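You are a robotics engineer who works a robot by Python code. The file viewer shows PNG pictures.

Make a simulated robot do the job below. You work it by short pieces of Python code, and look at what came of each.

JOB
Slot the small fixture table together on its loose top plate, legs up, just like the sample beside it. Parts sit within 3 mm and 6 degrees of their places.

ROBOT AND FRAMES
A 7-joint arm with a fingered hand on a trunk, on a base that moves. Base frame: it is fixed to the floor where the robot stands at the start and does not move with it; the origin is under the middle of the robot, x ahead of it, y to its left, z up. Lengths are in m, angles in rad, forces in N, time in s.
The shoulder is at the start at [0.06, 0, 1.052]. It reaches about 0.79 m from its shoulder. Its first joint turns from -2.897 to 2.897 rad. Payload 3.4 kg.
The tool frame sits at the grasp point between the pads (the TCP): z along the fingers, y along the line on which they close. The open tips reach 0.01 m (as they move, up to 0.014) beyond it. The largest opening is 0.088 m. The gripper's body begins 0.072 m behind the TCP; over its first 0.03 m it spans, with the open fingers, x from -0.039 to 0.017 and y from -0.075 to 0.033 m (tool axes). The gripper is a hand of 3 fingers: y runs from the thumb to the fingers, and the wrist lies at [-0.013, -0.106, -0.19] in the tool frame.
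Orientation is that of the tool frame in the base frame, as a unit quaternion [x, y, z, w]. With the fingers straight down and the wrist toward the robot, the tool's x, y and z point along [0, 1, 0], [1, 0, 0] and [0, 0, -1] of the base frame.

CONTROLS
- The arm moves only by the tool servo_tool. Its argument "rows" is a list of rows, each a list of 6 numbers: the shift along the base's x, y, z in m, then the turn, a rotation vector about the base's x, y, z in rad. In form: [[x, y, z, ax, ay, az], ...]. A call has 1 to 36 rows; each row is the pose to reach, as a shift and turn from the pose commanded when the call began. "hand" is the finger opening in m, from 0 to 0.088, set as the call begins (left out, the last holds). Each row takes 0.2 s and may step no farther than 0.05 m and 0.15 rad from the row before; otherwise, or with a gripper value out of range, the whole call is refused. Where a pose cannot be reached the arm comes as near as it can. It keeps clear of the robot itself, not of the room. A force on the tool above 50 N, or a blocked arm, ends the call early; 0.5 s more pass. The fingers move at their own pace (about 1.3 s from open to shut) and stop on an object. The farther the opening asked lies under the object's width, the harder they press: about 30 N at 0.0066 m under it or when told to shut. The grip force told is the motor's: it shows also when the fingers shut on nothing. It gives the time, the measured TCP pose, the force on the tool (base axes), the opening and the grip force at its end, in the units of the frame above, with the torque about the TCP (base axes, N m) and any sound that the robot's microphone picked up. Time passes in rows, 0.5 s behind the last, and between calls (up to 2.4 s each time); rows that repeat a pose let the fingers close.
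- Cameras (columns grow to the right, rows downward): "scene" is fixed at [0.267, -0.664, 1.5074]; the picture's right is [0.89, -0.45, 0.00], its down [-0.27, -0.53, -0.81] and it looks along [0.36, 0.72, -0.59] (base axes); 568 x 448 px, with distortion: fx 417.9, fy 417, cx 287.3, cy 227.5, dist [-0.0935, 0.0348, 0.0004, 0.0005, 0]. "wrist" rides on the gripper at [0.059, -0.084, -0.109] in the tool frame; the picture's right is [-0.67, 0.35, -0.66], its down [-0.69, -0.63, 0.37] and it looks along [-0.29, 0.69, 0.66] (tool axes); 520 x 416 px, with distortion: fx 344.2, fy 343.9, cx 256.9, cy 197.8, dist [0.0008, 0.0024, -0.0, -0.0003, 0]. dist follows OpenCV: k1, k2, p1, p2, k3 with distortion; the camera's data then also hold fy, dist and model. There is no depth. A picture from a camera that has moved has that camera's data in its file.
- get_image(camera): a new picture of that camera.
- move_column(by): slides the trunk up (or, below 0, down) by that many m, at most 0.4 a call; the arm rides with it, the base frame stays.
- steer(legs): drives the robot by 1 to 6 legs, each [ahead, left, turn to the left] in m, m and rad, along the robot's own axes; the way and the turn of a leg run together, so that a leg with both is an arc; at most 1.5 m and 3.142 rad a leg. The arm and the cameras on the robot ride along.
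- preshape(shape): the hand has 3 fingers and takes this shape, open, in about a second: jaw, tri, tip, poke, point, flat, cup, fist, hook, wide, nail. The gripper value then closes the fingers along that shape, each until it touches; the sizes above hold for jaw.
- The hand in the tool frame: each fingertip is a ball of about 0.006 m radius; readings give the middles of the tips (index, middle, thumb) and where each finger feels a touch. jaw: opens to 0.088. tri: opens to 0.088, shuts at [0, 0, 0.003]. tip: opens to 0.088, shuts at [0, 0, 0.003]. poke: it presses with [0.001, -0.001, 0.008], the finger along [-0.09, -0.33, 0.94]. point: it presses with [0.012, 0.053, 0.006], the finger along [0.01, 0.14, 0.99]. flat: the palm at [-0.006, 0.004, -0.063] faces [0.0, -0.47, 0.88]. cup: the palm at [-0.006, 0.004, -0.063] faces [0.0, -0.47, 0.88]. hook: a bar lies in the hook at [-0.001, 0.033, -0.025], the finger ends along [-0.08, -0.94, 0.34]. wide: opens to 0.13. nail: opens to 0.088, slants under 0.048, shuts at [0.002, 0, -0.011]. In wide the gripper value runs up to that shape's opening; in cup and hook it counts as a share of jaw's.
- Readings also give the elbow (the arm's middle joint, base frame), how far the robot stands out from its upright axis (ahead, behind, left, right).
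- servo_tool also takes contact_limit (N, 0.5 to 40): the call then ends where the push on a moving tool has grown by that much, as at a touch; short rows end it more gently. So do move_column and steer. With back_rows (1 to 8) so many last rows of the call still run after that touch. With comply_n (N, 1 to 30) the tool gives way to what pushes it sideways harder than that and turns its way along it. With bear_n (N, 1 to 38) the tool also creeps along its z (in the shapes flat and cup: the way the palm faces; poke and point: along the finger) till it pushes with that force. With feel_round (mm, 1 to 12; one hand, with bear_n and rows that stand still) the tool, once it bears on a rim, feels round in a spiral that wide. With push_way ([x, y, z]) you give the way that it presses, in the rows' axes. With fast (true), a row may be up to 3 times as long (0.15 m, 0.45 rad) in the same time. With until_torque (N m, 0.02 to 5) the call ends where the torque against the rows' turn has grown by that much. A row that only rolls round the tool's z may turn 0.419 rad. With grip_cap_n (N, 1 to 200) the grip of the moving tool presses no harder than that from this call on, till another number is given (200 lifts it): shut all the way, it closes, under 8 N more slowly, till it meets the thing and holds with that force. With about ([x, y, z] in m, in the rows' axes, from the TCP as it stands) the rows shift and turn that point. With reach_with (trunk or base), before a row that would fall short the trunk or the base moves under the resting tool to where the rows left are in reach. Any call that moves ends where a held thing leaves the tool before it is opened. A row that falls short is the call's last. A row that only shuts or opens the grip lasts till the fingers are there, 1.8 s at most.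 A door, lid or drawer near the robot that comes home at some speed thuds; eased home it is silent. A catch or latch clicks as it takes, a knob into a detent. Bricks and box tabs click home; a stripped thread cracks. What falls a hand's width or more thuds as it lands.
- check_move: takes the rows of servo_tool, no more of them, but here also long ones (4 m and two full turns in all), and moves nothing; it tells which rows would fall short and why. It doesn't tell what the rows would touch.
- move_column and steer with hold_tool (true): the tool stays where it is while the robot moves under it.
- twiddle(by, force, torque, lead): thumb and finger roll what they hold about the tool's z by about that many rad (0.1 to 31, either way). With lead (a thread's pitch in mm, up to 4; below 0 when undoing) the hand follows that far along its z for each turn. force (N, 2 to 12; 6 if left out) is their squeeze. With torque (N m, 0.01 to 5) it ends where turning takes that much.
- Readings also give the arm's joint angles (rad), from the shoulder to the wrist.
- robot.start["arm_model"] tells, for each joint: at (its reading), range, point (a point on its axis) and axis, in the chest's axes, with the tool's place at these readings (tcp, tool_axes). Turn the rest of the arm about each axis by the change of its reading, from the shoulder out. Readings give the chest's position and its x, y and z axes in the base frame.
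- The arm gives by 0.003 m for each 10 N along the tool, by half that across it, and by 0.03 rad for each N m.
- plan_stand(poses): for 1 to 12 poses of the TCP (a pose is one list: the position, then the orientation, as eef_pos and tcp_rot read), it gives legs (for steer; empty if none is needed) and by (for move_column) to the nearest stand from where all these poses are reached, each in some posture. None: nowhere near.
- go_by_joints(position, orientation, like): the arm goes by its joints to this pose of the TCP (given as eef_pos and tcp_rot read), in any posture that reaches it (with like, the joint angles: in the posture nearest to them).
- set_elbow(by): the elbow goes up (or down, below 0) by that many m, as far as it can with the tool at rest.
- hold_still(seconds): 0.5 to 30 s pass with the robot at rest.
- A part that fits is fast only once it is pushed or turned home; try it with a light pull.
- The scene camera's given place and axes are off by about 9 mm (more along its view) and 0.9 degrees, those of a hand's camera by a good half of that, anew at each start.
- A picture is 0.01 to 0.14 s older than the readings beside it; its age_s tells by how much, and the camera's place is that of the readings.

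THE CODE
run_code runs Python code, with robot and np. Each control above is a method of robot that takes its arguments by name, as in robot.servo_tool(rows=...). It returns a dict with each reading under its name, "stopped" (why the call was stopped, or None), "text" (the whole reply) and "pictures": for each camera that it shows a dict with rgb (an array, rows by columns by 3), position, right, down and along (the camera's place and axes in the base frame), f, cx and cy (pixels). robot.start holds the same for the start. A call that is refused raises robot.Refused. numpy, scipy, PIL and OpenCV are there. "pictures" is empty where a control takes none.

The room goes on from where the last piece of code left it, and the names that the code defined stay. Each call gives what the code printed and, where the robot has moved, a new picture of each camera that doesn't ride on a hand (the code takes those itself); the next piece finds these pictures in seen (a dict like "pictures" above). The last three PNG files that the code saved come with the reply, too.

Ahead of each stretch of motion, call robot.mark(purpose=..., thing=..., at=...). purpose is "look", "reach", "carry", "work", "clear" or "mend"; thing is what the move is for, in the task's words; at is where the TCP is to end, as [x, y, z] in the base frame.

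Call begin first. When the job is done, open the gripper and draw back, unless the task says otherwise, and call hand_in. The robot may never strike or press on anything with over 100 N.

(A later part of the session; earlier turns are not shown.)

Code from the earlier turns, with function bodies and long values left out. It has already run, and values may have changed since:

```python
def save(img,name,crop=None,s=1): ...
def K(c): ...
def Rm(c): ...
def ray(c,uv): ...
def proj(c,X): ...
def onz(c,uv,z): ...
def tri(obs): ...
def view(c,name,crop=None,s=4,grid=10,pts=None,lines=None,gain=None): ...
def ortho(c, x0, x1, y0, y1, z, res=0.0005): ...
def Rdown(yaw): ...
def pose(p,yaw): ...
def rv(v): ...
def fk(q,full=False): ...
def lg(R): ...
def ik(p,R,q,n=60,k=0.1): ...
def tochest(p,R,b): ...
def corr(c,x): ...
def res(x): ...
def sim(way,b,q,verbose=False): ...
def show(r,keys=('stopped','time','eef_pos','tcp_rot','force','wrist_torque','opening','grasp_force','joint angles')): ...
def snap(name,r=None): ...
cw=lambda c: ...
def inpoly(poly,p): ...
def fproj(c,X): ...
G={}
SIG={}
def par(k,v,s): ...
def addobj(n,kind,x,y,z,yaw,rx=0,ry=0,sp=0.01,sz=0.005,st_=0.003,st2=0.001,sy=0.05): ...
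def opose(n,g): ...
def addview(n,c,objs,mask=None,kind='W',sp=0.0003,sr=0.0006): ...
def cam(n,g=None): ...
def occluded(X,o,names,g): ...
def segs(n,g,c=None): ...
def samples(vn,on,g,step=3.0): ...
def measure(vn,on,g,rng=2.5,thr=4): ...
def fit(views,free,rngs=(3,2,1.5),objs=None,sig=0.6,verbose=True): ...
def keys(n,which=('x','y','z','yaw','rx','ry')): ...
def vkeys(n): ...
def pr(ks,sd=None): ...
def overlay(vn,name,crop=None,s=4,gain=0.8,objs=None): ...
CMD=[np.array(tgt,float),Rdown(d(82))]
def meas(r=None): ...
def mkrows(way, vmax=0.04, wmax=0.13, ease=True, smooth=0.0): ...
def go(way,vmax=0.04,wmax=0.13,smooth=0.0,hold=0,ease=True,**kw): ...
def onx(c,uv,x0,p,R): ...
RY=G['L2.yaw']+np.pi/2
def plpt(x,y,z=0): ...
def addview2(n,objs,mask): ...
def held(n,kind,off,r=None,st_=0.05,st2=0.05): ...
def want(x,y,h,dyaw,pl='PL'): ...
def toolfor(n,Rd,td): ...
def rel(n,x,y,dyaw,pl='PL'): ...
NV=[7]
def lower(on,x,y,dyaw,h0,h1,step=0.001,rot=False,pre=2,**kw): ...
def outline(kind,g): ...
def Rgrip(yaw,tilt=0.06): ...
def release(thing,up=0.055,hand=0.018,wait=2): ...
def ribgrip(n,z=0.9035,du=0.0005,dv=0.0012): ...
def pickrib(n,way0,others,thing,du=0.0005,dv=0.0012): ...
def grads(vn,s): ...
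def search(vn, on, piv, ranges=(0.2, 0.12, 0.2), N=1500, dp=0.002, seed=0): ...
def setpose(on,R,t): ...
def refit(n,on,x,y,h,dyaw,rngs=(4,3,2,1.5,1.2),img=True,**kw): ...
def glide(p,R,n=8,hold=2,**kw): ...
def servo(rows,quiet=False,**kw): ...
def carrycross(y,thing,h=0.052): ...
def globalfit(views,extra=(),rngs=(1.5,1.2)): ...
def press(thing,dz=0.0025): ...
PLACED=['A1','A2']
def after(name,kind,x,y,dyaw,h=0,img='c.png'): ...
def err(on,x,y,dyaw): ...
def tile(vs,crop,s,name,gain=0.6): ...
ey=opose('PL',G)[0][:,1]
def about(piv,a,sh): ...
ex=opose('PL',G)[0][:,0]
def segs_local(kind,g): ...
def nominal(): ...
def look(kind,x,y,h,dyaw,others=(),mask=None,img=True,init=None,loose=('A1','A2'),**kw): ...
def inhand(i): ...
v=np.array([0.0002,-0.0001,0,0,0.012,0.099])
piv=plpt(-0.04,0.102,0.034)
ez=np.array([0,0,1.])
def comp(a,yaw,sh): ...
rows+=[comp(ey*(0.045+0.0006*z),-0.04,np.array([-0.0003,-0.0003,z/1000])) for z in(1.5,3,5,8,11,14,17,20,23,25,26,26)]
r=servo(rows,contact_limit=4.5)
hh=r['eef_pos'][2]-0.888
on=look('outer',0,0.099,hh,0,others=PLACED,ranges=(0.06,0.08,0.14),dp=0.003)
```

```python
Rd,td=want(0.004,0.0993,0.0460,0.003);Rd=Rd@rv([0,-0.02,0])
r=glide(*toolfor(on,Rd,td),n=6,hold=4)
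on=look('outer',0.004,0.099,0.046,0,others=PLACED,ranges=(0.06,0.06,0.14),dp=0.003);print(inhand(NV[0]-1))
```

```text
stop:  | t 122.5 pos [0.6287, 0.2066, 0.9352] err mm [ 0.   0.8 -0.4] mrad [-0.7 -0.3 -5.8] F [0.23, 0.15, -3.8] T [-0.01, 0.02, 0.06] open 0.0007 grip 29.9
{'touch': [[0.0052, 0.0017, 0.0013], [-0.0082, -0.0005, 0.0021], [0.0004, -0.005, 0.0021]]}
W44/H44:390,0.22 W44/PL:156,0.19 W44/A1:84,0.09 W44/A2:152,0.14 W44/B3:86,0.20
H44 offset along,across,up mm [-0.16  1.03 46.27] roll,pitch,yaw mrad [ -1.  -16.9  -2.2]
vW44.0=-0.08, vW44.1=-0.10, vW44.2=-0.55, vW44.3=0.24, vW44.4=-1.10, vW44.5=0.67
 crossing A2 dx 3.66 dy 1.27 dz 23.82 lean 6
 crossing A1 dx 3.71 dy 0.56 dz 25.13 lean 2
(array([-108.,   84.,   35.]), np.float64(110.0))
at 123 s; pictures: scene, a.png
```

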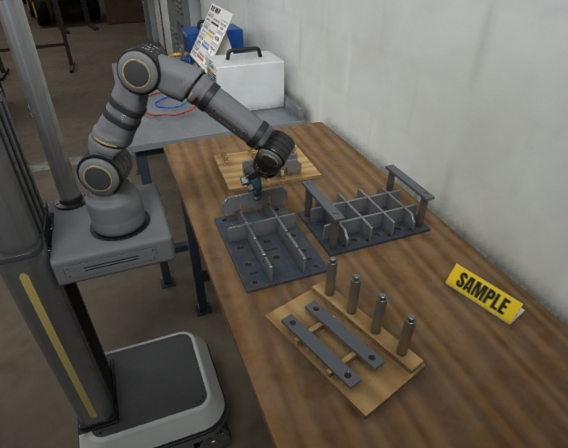

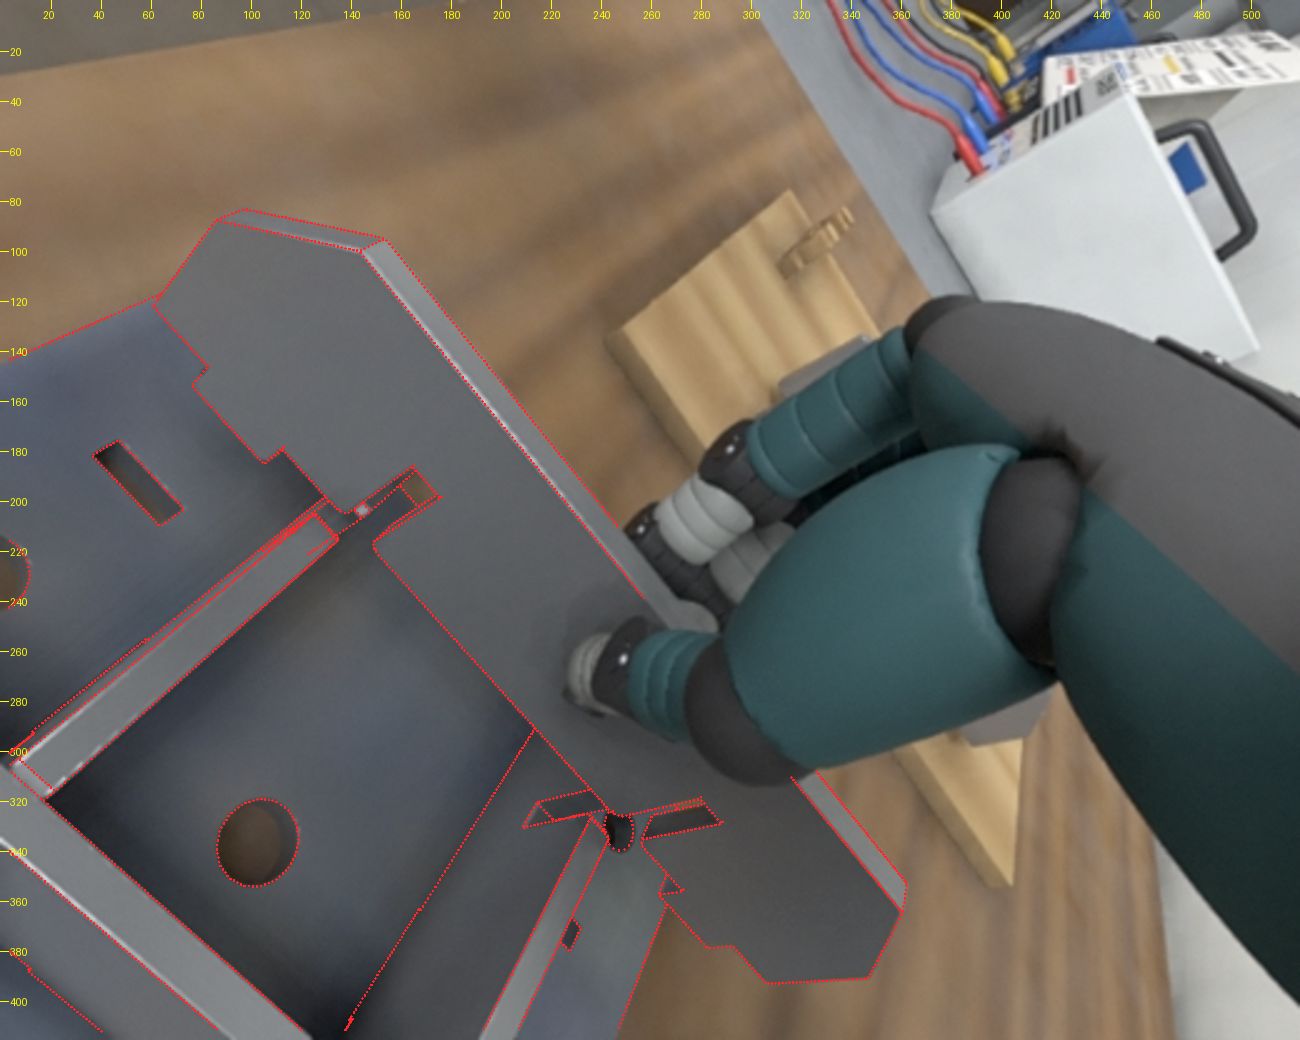

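```python
v=np.r_[-ey*0.00092,0,0,0.009]
rows=[list(map(float,v*f+[0,0,-z/1000,0,0,0])) for f,z in((0.6,0),(1,0),(1,0.3),(1,1),(1,2),(1,3),(1,4),(1,5.5),(1,5.5),(1,5.5))]
r=servo(rows)
on=look('outer',0.004,0.099,0.041,0,others=PLACED,ranges=(0.06,0.08,0.1),dp=0.003);print(inhand(NV[0]-1))
```

```text
stop:  | t 124.6 pos [0.6274, 0.2036, 0.9293] err mm [-1.2 -1.3 -0.8] mrad [ 2.9 -0.8 -0.7] F [0.29, 0.16, -3.64] T [0.0, -0.01, -0.01] open 0.0007 grip 29.9
{'touch': [[0.0052, 0.0015, 0.0027], [-0.0083, -0.0004, 0.0017], [-0.0008, -0.0053, 0.0026]]}
W45/H45:379,0.19 W45/PL:151,0.15 W45/A1:73,0.09 W45/A2:146,0.16 W45/B3:106,0.21
H45 offset along,across,up mm [-0.33 -0.31 40.77] roll,pitch,yaw mrad [  5.4 -17.2   6.7]
vW45.0=0.28, vW45.1=-0.37, vW45.2=-0.07, vW45.3=1.35, vW45.4=-0.02, vW45.5=-0.56
 crossing A2 dx 3.47 dy -0.64 dz 18.28 lean 4
 crossing A1 dx 3.54 dy -0.56 dz 19.65 lean 1
(array([-115.,   78.,   34.]), np.float64(125.0))
at 125 s; pictures: scene, a.png
```

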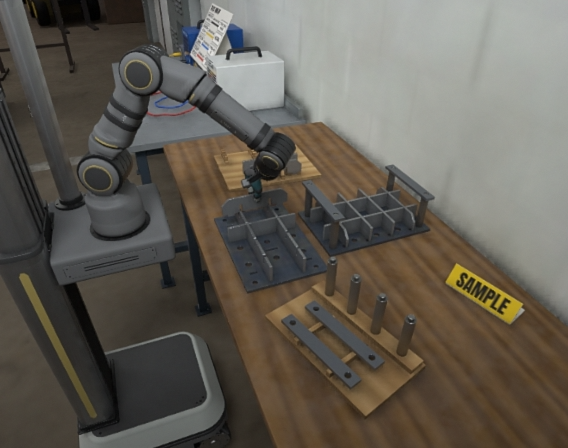

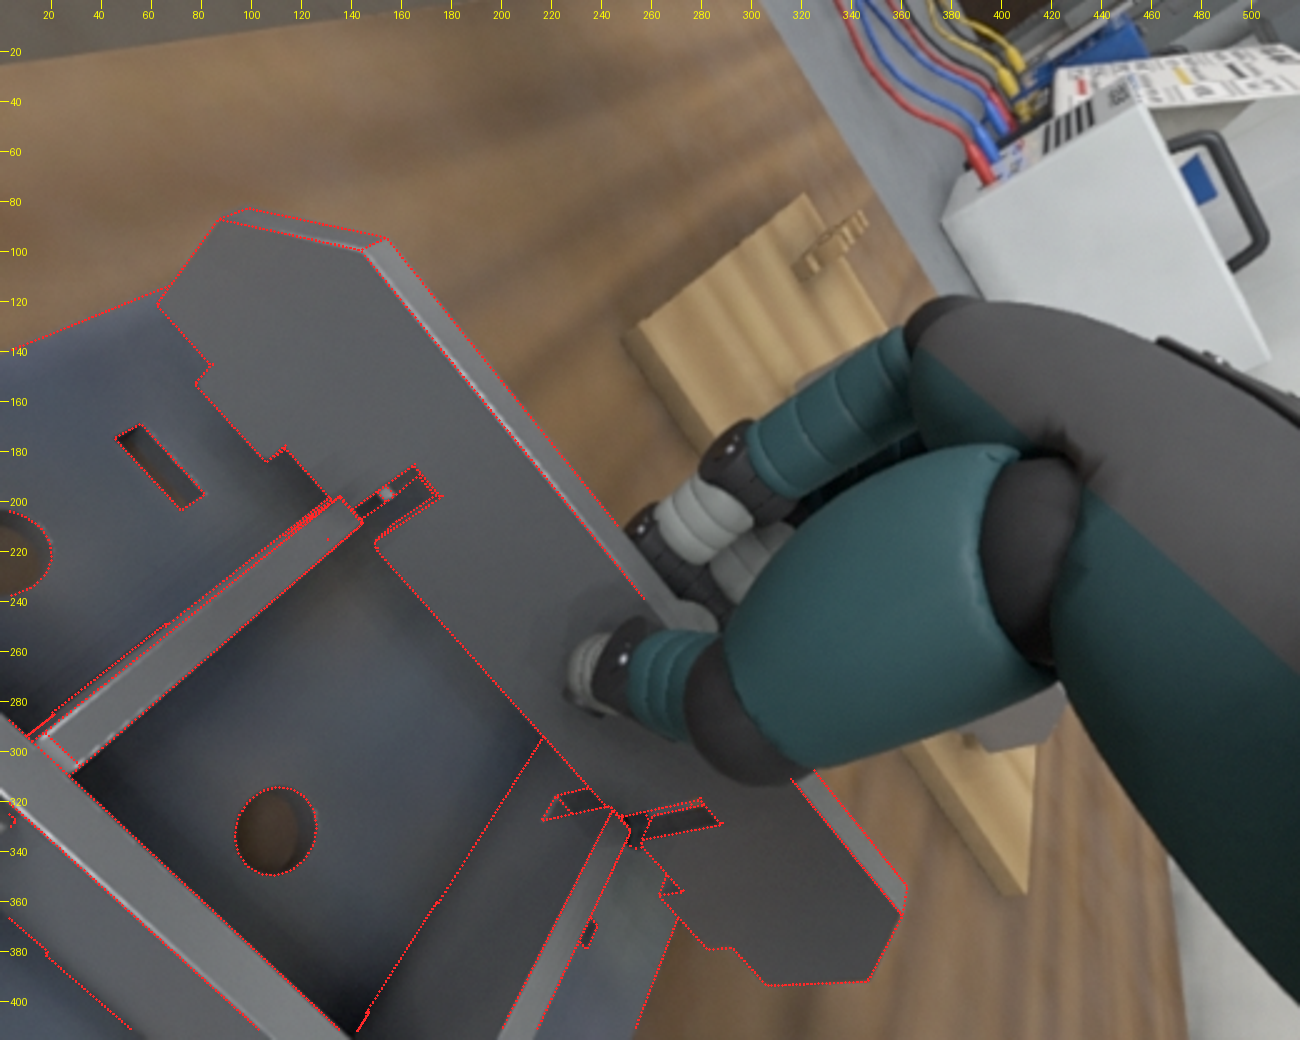

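```python
v=np.r_[-ex*0.0017+ey*0.0003-ez*0.0170,ey*0.008]
r=servo([list(map(float,v*f)) for f in(0.08,0.2,0.35,0.5,0.65,0.8,0.92,1,1,1)])
on=look('outer',0.002,0.099,0.024,0,others=PLACED,ranges=(0.06,0.06,0.05),dp=0.003);print(inhand(NV[0]-1))
```

```text
stop:  | t 126.7 pos [0.6273, 0.2052, 0.9104] err mm [ 0.4 -0.1 -2.7] mrad [ 4.1 -2.7 -2.4] F [-0.03, -1.46, -3.54] T [-0.04, 0.0, -0.01] open 0.0007 grip 30.1
{'touch': [[0.0053, 0.0017, 0.0022], [-0.0085, 0.0001, 0.0021], [-0.0002, -0.0049, 0.0014]]}
W46/H46:326,0.16 W46/PL:145,0.20 W46/A1:68,0.06 W46/A2:190,0.25 W46/B3:134,0.22
H46 offset along,across,up mm [4.200e-01 2.000e-02 2.315e+01] roll,pitch,yaw mrad [  0.2 -10.7   8.2]
vW46.0=0.24, vW46.1=-0.24, vW46.2=-0.26, vW46.3=0.82, vW46.4=0.33, vW46.5=0.51
 crossing A2 dx 2.11 dy -0.24 dz 0.94 lean 3
 crossing A1 dx 2.15 dy -0.06 dz 1.74 lean -1
(array([-112.,   85.,   31.]), np.float64(124.0))
at 127 s; pictures: scene, a.png
```

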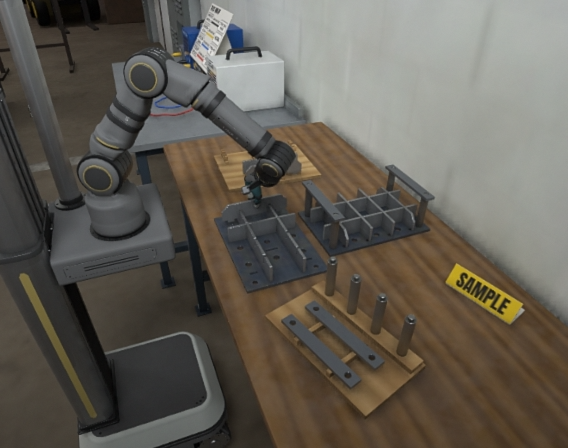

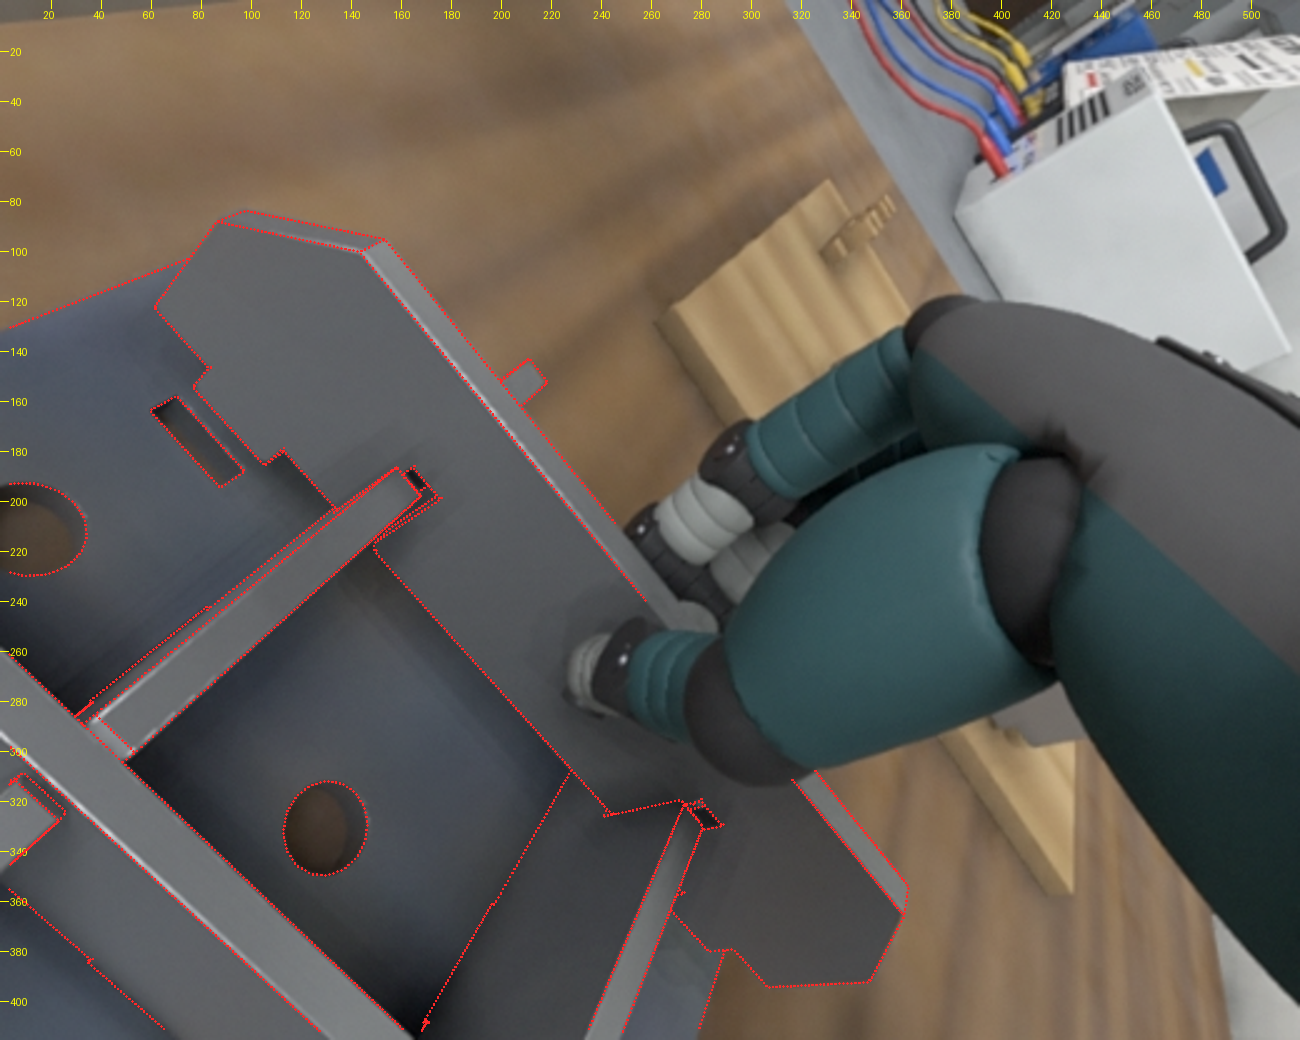

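```python
rows=[list(map(float,np.r_[-ex*x/1000-ey*0.0002-ez*z/1000,0,0,0])) for x,z in((0.7,0.2),(1.4,0.6),(1.9,1.1),(2.1,1.8),(2.1,2.7),(2.1,3.7),(2.1,5),(2.1,5),(2.1,5))]
r=servo(rows)
on=look('outer',0.0,0.099,0.019,0,others=PLACED,ranges=(0.06,0.08,0.05),dp=0.003);print(inhand(NV[0]-1))
```

```text
stop:  | t 128.6 pos [0.6236, 0.2055, 0.9072] err mm [-1.2  0.2 -0.9] mrad [ 4.1 -2.7 -2.4] F [-1.65, -0.11, -0.82] T [-0.01, -0.02, -0.04] open 0.0007 grip 30.1
{'touch': [[0.0052, 0.0017, 0.0014], [-0.0087, -0.0002, 0.0022], [-0.0004, -0.0048, 0.0024]]}
W47/H47:330,0.19 W47/PL:135,0.19 W47/A1:76,0.09 W47/A2:218,0.25 W47/B3:134,0.21
H47 offset along,across,up mm [ 0.38  0.15 19.77] roll,pitch,yaw mrad [ 12.7 -43.4  12.4]
vW47.0=0.16, vW47.1=0.13, vW47.2=-0.07, vW47.3=0.20, vW47.4=1.03, vW47.5=0.32
 crossing A2 dx 0.07 dy -0.44 dz -3.64 lean 6
 crossing A1 dx 0.27 dy -0.26 dz -0.36 lean 4
(array([-107.,   74.,    1.]), np.float64(123.0))
at 129 s; pictures: scene, a.png
```

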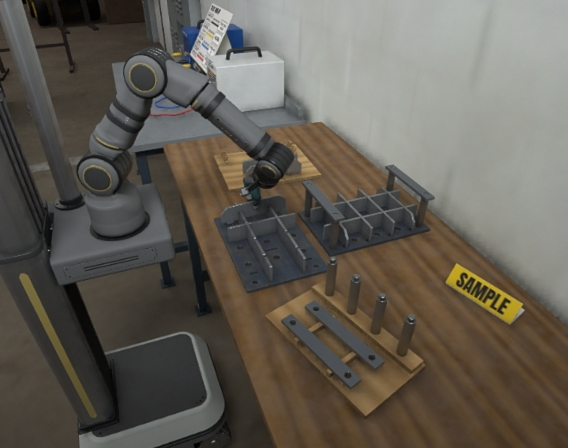

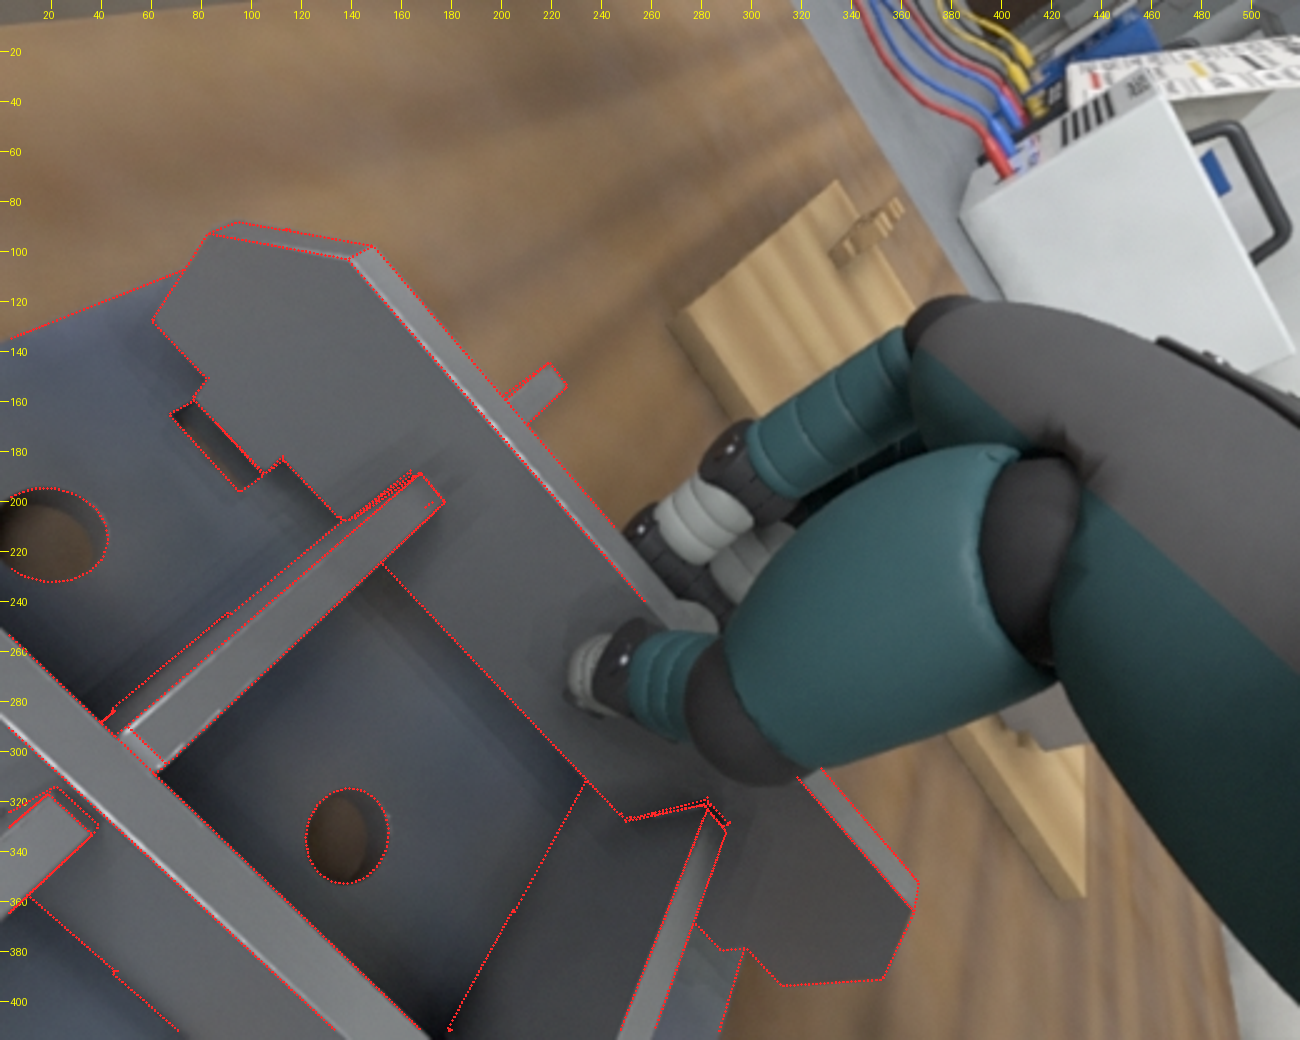

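```python
rows=[list(map(float,np.r_[-ex*x/1000-ez*z/1000,0,0,0])) for x,z in((0.6,-0.8),(1.2,-1.3),(1.5,-1.3),(1.5,-0.8),(1.5,0),(1.5,1),(1.5,2),(1.5,3),(1.5,4),(1.5,4),(1.5,4))]
r=servo(rows)
on=look('outer',0.0,0.099,0.016,0,others=PLACED,ranges=(0.06,0.09,0.05),dp=0.004);print(inhand(NV[0]-1))
```

```text
stop:  | t 130.9 pos [0.6234, 0.2067, 0.9019] err mm [ 0.1  1.3 -2.2] mrad [3.9 1.2 1.7] F [0.95, -0.28, -3.52] T [-0.01, 0.01, 0.0] open 0.0007 grip 30.0
{'touch': [[0.0055, 0.001, 0.0022], [-0.0082, 0.0003, 0.0016], [-0.0015, -0.0055, 0.0025]]}
W48/H48:306,0.17 W48/PL:127,0.16 W48/A1:68,0.10 W48/A2:227,0.27 W48/B3:148,0.24
H48 offset along,across,up mm [-0.02  0.12 14.46] roll,pitch,yaw mrad [  8.8 -42.1   9.2]
vW48.0=0.32, vW48.1=-0.09, vW48.2=-0.49, vW48.3=0.46, vW48.4=0.22, vW48.5=-0.32
 crossing A2 dx 0.04 dy -0.39 dz -8.88 lean 12
 crossing A1 dx -0.22 dy -0.47 dz -5.75 lean -3
(array([-111.,   77.,    0.]), np.float64(124.0))
at 131 s; pictures: scene, a.png
```

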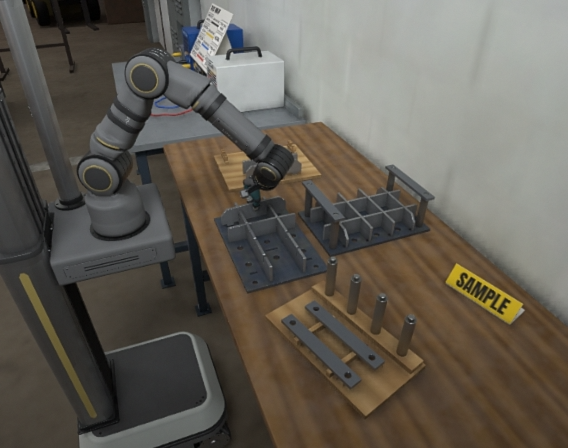

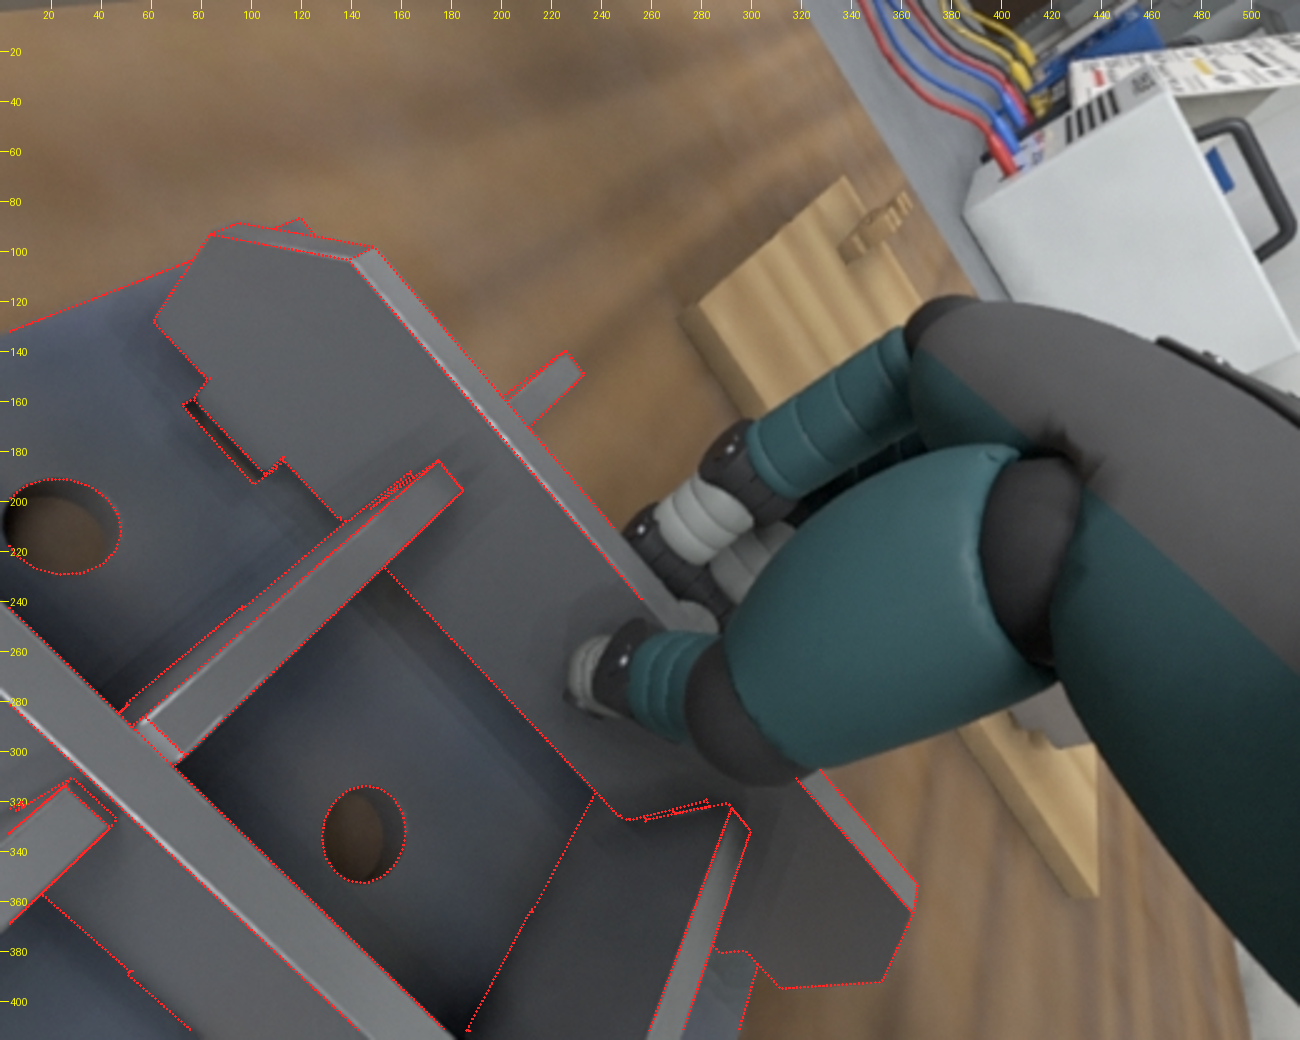

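```python
robot.mark(purpose='carry',thing='chamfered cross rib',at=list(map(float,plpt(0,0.099,0.030))))
Rd,td=want(0.0002,0.0991,0.012,0.007)
p,R=toolfor(on,Rd,td);v=np.r_[p-CMD[0],lg(R@CMD[1].T)];print(v)
rows=[list(map(float,v*f)) for f in(0.3,0.65,1)]+[list(map(float,v-[0,0,z/1000,0,0,0])) for z in(1.5,3,4,5,6,7,8,10,12,13.5,15)]
r=servo(rows,contact_limit=8)
hh=r['eef_pos'][2]-0.8875;print('h about',hh)
on=look('outer',0.0,0.099,max(hh,0),0,others=PLACED,ranges=(0.06,0.09,0.05),dp=0.003)
```

```text
[ 0.00153998  0.0001174  -0.002513   -0.00508183  0.04271762 -0.00223469]
stop: stopped in row 14: the force on the tool changed by as much as was asked; the commanded pose now lies on the row's line, as far along as the tool got | t 134.5 pos [0.6245, 0.2055, 0.8892] err mm [-0.3 -0.1 -0. ] mrad [ 0.6 -3.5 -0.8] F [-1.1, -1.6, -0.9] T [0.0, 0.01, -0.01] open 0.0005 grip 30.0
{'touch': [[0.0051, 0.002, 0.0028], [-0.0089, 0.0001, 0.0016], [-0.001, -0.0049, 0.0018]]}
h about 0.0017000000000000348
W49/H49:238,0.15 W49/PL:156,0.24 W49/A1:84,0.09 W49/A2:288,0.36 W49/B3:175,0.26
H49 offset along,across,up mm [ 0.38 -0.31  1.44] roll,pitch,yaw mrad [14.1  7.7 12. ]
vW49.0=0.09, vW49.1=0.04, vW49.2=-0.13, vW49.3=0.32, vW49.4=-0.94, vW49.5=0.86
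 crossing A2 dx 0.24 dy -0.97 dz -19.96 lean 5
 crossing A1 dx -0.07 dy -0.54 dz -20.75 lean 3
at 135 s; pictures: scene, a.png
```

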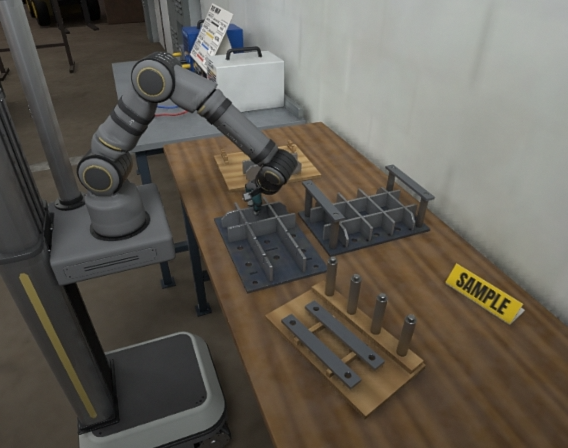

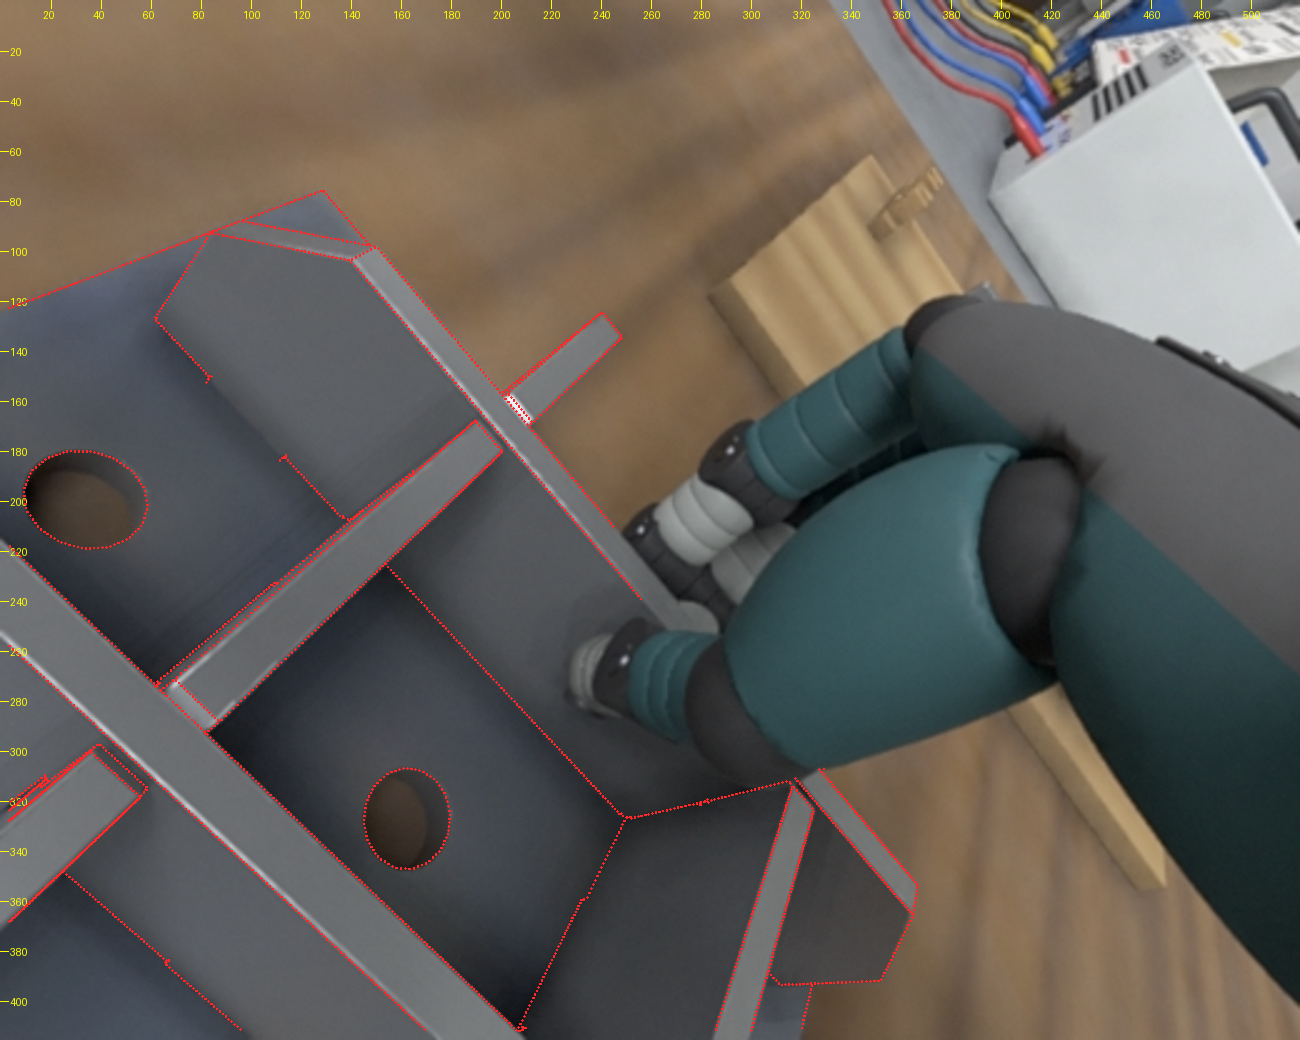

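```python
press('chamfered cross rib',0.003)
r=release('chamfered cross rib',wait=2)
NOM={'A2':(-0.0398,0,0.0003,-np.pi/2),'A1':(0.0402,0.0003,0.0003,-np.pi/2),'B3':(0,0.0332,0.0005,0)}
def nominal():
    for n,a in NOM.items():
        setpose(n,*want(*a))
        for k,s in zip(('x','y','z','yaw','rx','ry'),(0.0005,0.0005,0.0002,0.003,0.03,0.001)):SIG[n+'.'+k]=(G[n+'.'+k],s)
nominal()
v=after('B4','outer',0,0.099,0);NOM['B4']=(0,0.0991,0.0005,0)
r=pickrib('C2',[([0.66,0.28,0.975],Rgrip(RY))],['C1'],'plain cross rib')
print(r['fingertips'])
```

```text
stop:  | t 135.2 pos [0.6246, 0.2056, 0.8888] err mm [-0.2  0.   2.6] mrad [ 0.6 -3.5 -0.8] F [-0.1, -1.6, 4.1] T [-0.01, 0.01, -0.06] open 0.0005 grip 30.1
{'touch': [[0.0053, 0.002, 0.0024], [-0.0093, 0.0011, 0.002], [-0.0009, -0.0043, 0.0018]]}
stop:  | t 136.9 pos [0.6245, 0.2055, 0.9417] err mm [-0.3 -0.1  0.5] mrad [-1.5 -1.4 -2.8] F [-0.1, 0.0, -0.4] T [0.02, 0.0, 0.0] open 0.018 grip 0.0
W50/A1:74,0.07 W50/A2:193,0.24 W50/B3:94,0.17 W50/B4:271,0.14 W50/PL:166,0.18
B4 offset along,across,up mm [ 0.23 -0.02  1.07] roll,pitch,yaw mrad [9.7 1.5 3.9]
vW50.0=-0.35, vW50.1=1.44, vW50.2=-0.17, vW50.3=-1.72, vW50.4=0.17, vW50.5=0.45
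stop:  | t 139.5 pos [0.7761, 0.4259, 0.9334] err mm [ 0.7 -0.4 -0.1] mrad [ 2.2 -0.   1. ] F [-1.6, -0.5, -0.1] T [0.01, 0.0, -0.03] open 0.0178 grip 0.0
W51/C2:356,0.21 W51/C1:297,0.13
vW51.0=0.39, vW51.1=0.43, vW51.2=0.22, vW51.3=0.86, vW51.4=-0.79, vW51.5=0.08
stop:  | t 140.9 pos [0.7762, 0.4252, 0.9033] err mm [ 0.8 -1.1 -0.2] mrad [ 2.2 -0.   1. ] F [-0.9, 0.6, 0.4] T [0.03, -0.02, 0.02] open 0.0178 grip 0.1
stop:  | t 142.4 pos [0.7747, 0.4256, 0.9038] err mm [-0.7 -0.7  0.3] mrad [ 2.2  0.1 -1. ] F [-0.08, -0.7, 0.29] T [0.0, -0.01, 0.02] open 0.0 grip 30.2
{'touch': [[0.0055, 0.0021, 0.0028], [-0.007, 0.0014, 0.0031], [-0.0001, -0.0047, 0.0028]]}
[[0.005, 0.0047, 0.0024], [-0.0077, 0.0067, 0.0027], [-0.0001, -0.0067, 0.0023]]
at 142 s; pictures: scene, c.png, b.png
```

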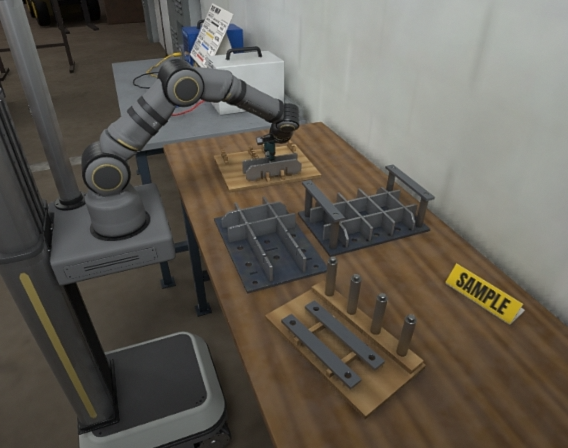

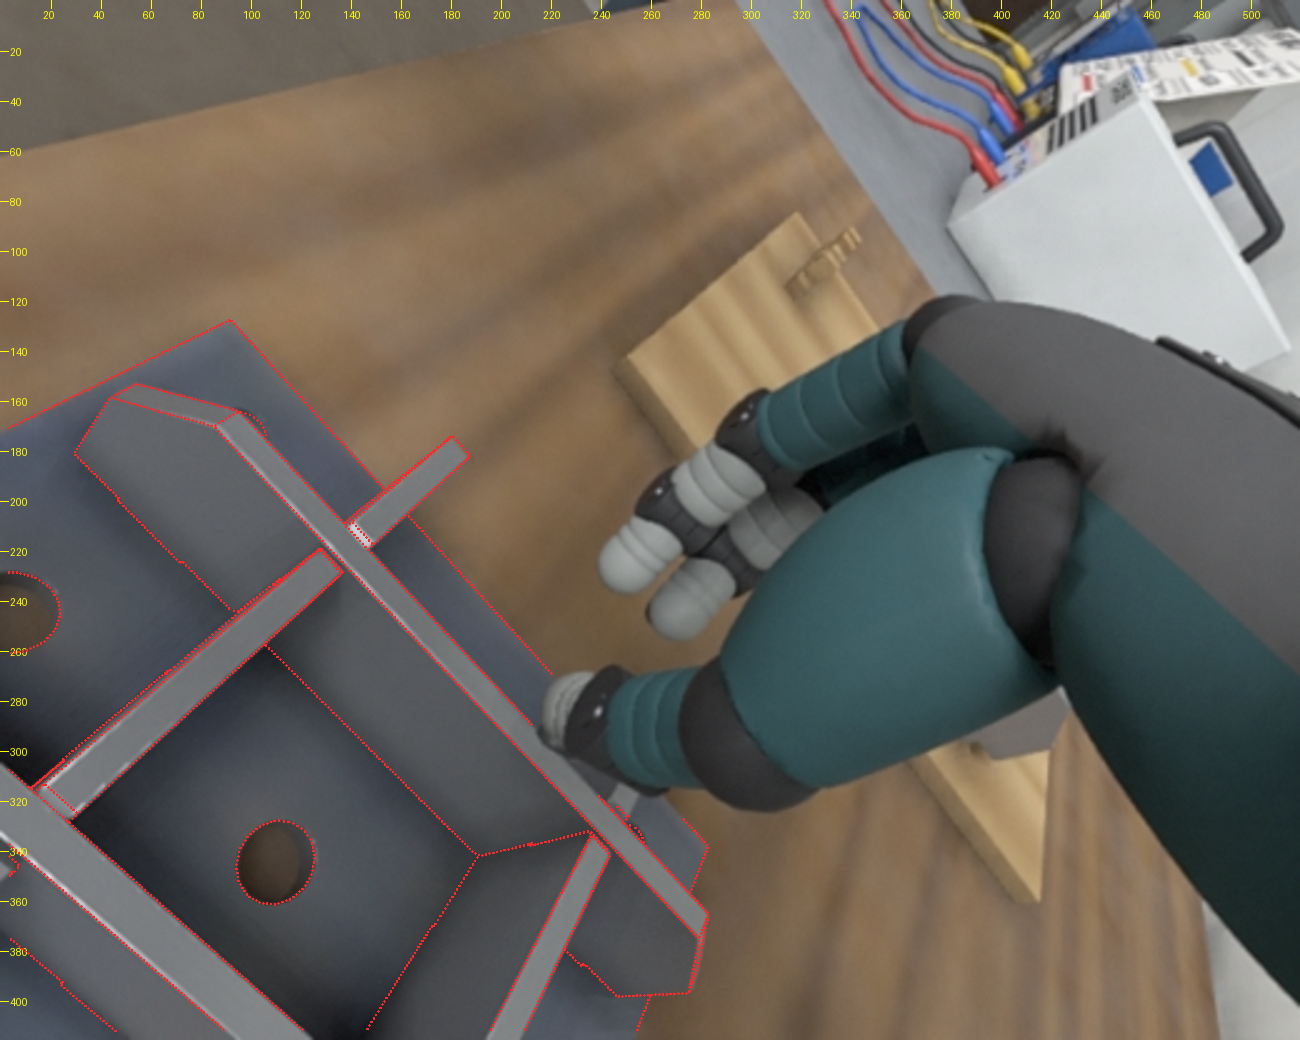

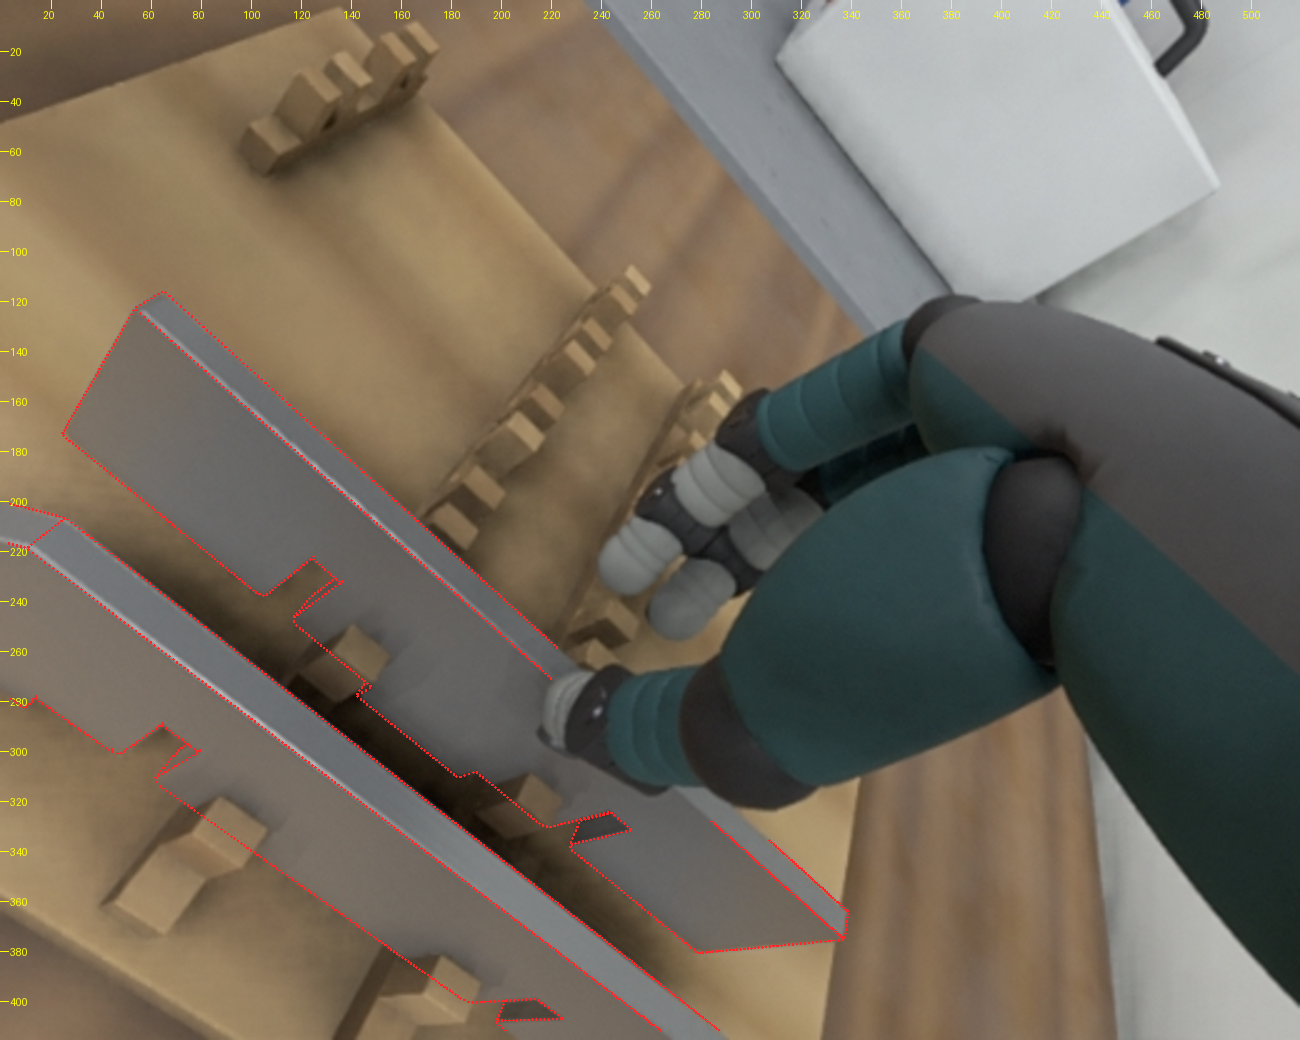

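```python
def carrycross(y,thing,h=0.051,dx=0.003):
    Rg=Rgrip(G['PL.yaw']+np.pi/2,0.075)
    hov=plpt(dx,y+0.0008,0.030+h)
    way=[(CMD[0]+[0,0,0.075],CMD[1]),([0.635,0.29,0.98],Rg),(hov+[0.002,0.02,0.03],Rg),(hov+[0,0,0.015],Rg),(hov,Rg)]
    rows=mkrows(way,0.03,0.10,True,0.03);ck=robot.check_move(rows=rows)['text'];print(len(rows),ck)
    assert ck.startswith('every')
    robot.mark(purpose='carry',thing=thing,at=list(map(float,plpt(0,y,0.030))))
    r=servo(rows+[rows[-1]]*3);print(r['joint angles'],r['fingertips'])
carrycross(-0.033,'plain cross rib')
on=look('inner',0.003,-0.033,0.051,0,others=PLACED);print(inhand(NV[0]-1))
```

```text
19 every row is in reach
fingertips at the last pose, as now bent (base frame): [[0.609, 0.079, 0.937], [0.621, 0.079, 0.937], [0.613, 0.067, 0.937]]
stop:  | t 146.9 pos [0.6132, 0.0729, 0.9403] err mm [-0.5 -0.9  0.6] mrad [ 1.  -2.5 -2.6] F [-0.1, -0.51, -3.72] T [-0.02, -0.02, -0.02] open 0.0 grip 30.6
{'touch': [[0.0047, 0.0023, 0.0025], [-0.009, 0.0019, 0.0034], [0.0005, -0.0033, 0.0024]]}
[0.602, 0.649, -0.187, 1.424, 0.606, 1.637, -2.484] [[0.005, 0.0047, 0.0024], [-0.0092, 0.0063, 0.0029], [0.0011, -0.0068, 0.0021]]
W52/H52:401,0.15 W52/PL:182,0.13 W52/A1:89,0.11 W52/A2:280,0.19 W52/B3:101,0.26 W52/B4:143,0.23
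H52 offset along,across,up mm [-0.91  1.14 51.11] roll,pitch,yaw mrad [  5.8 -23.  -15.1]
vW52.0=-0.30, vW52.1=0.17, vW52.2=0.21, vW52.3=0.89, vW52.4=-0.13, vW52.5=-0.35
 crossing A2 dx 2.27 dy 1.50 dz 28.41 lean 6
 crossing A1 dx 1.97 dy 0.09 dz 30.26 lean 5
(array([-13.,  71., -22.]), np.float64(-2.0))
at 147 s; pictures: scene, a.png
```

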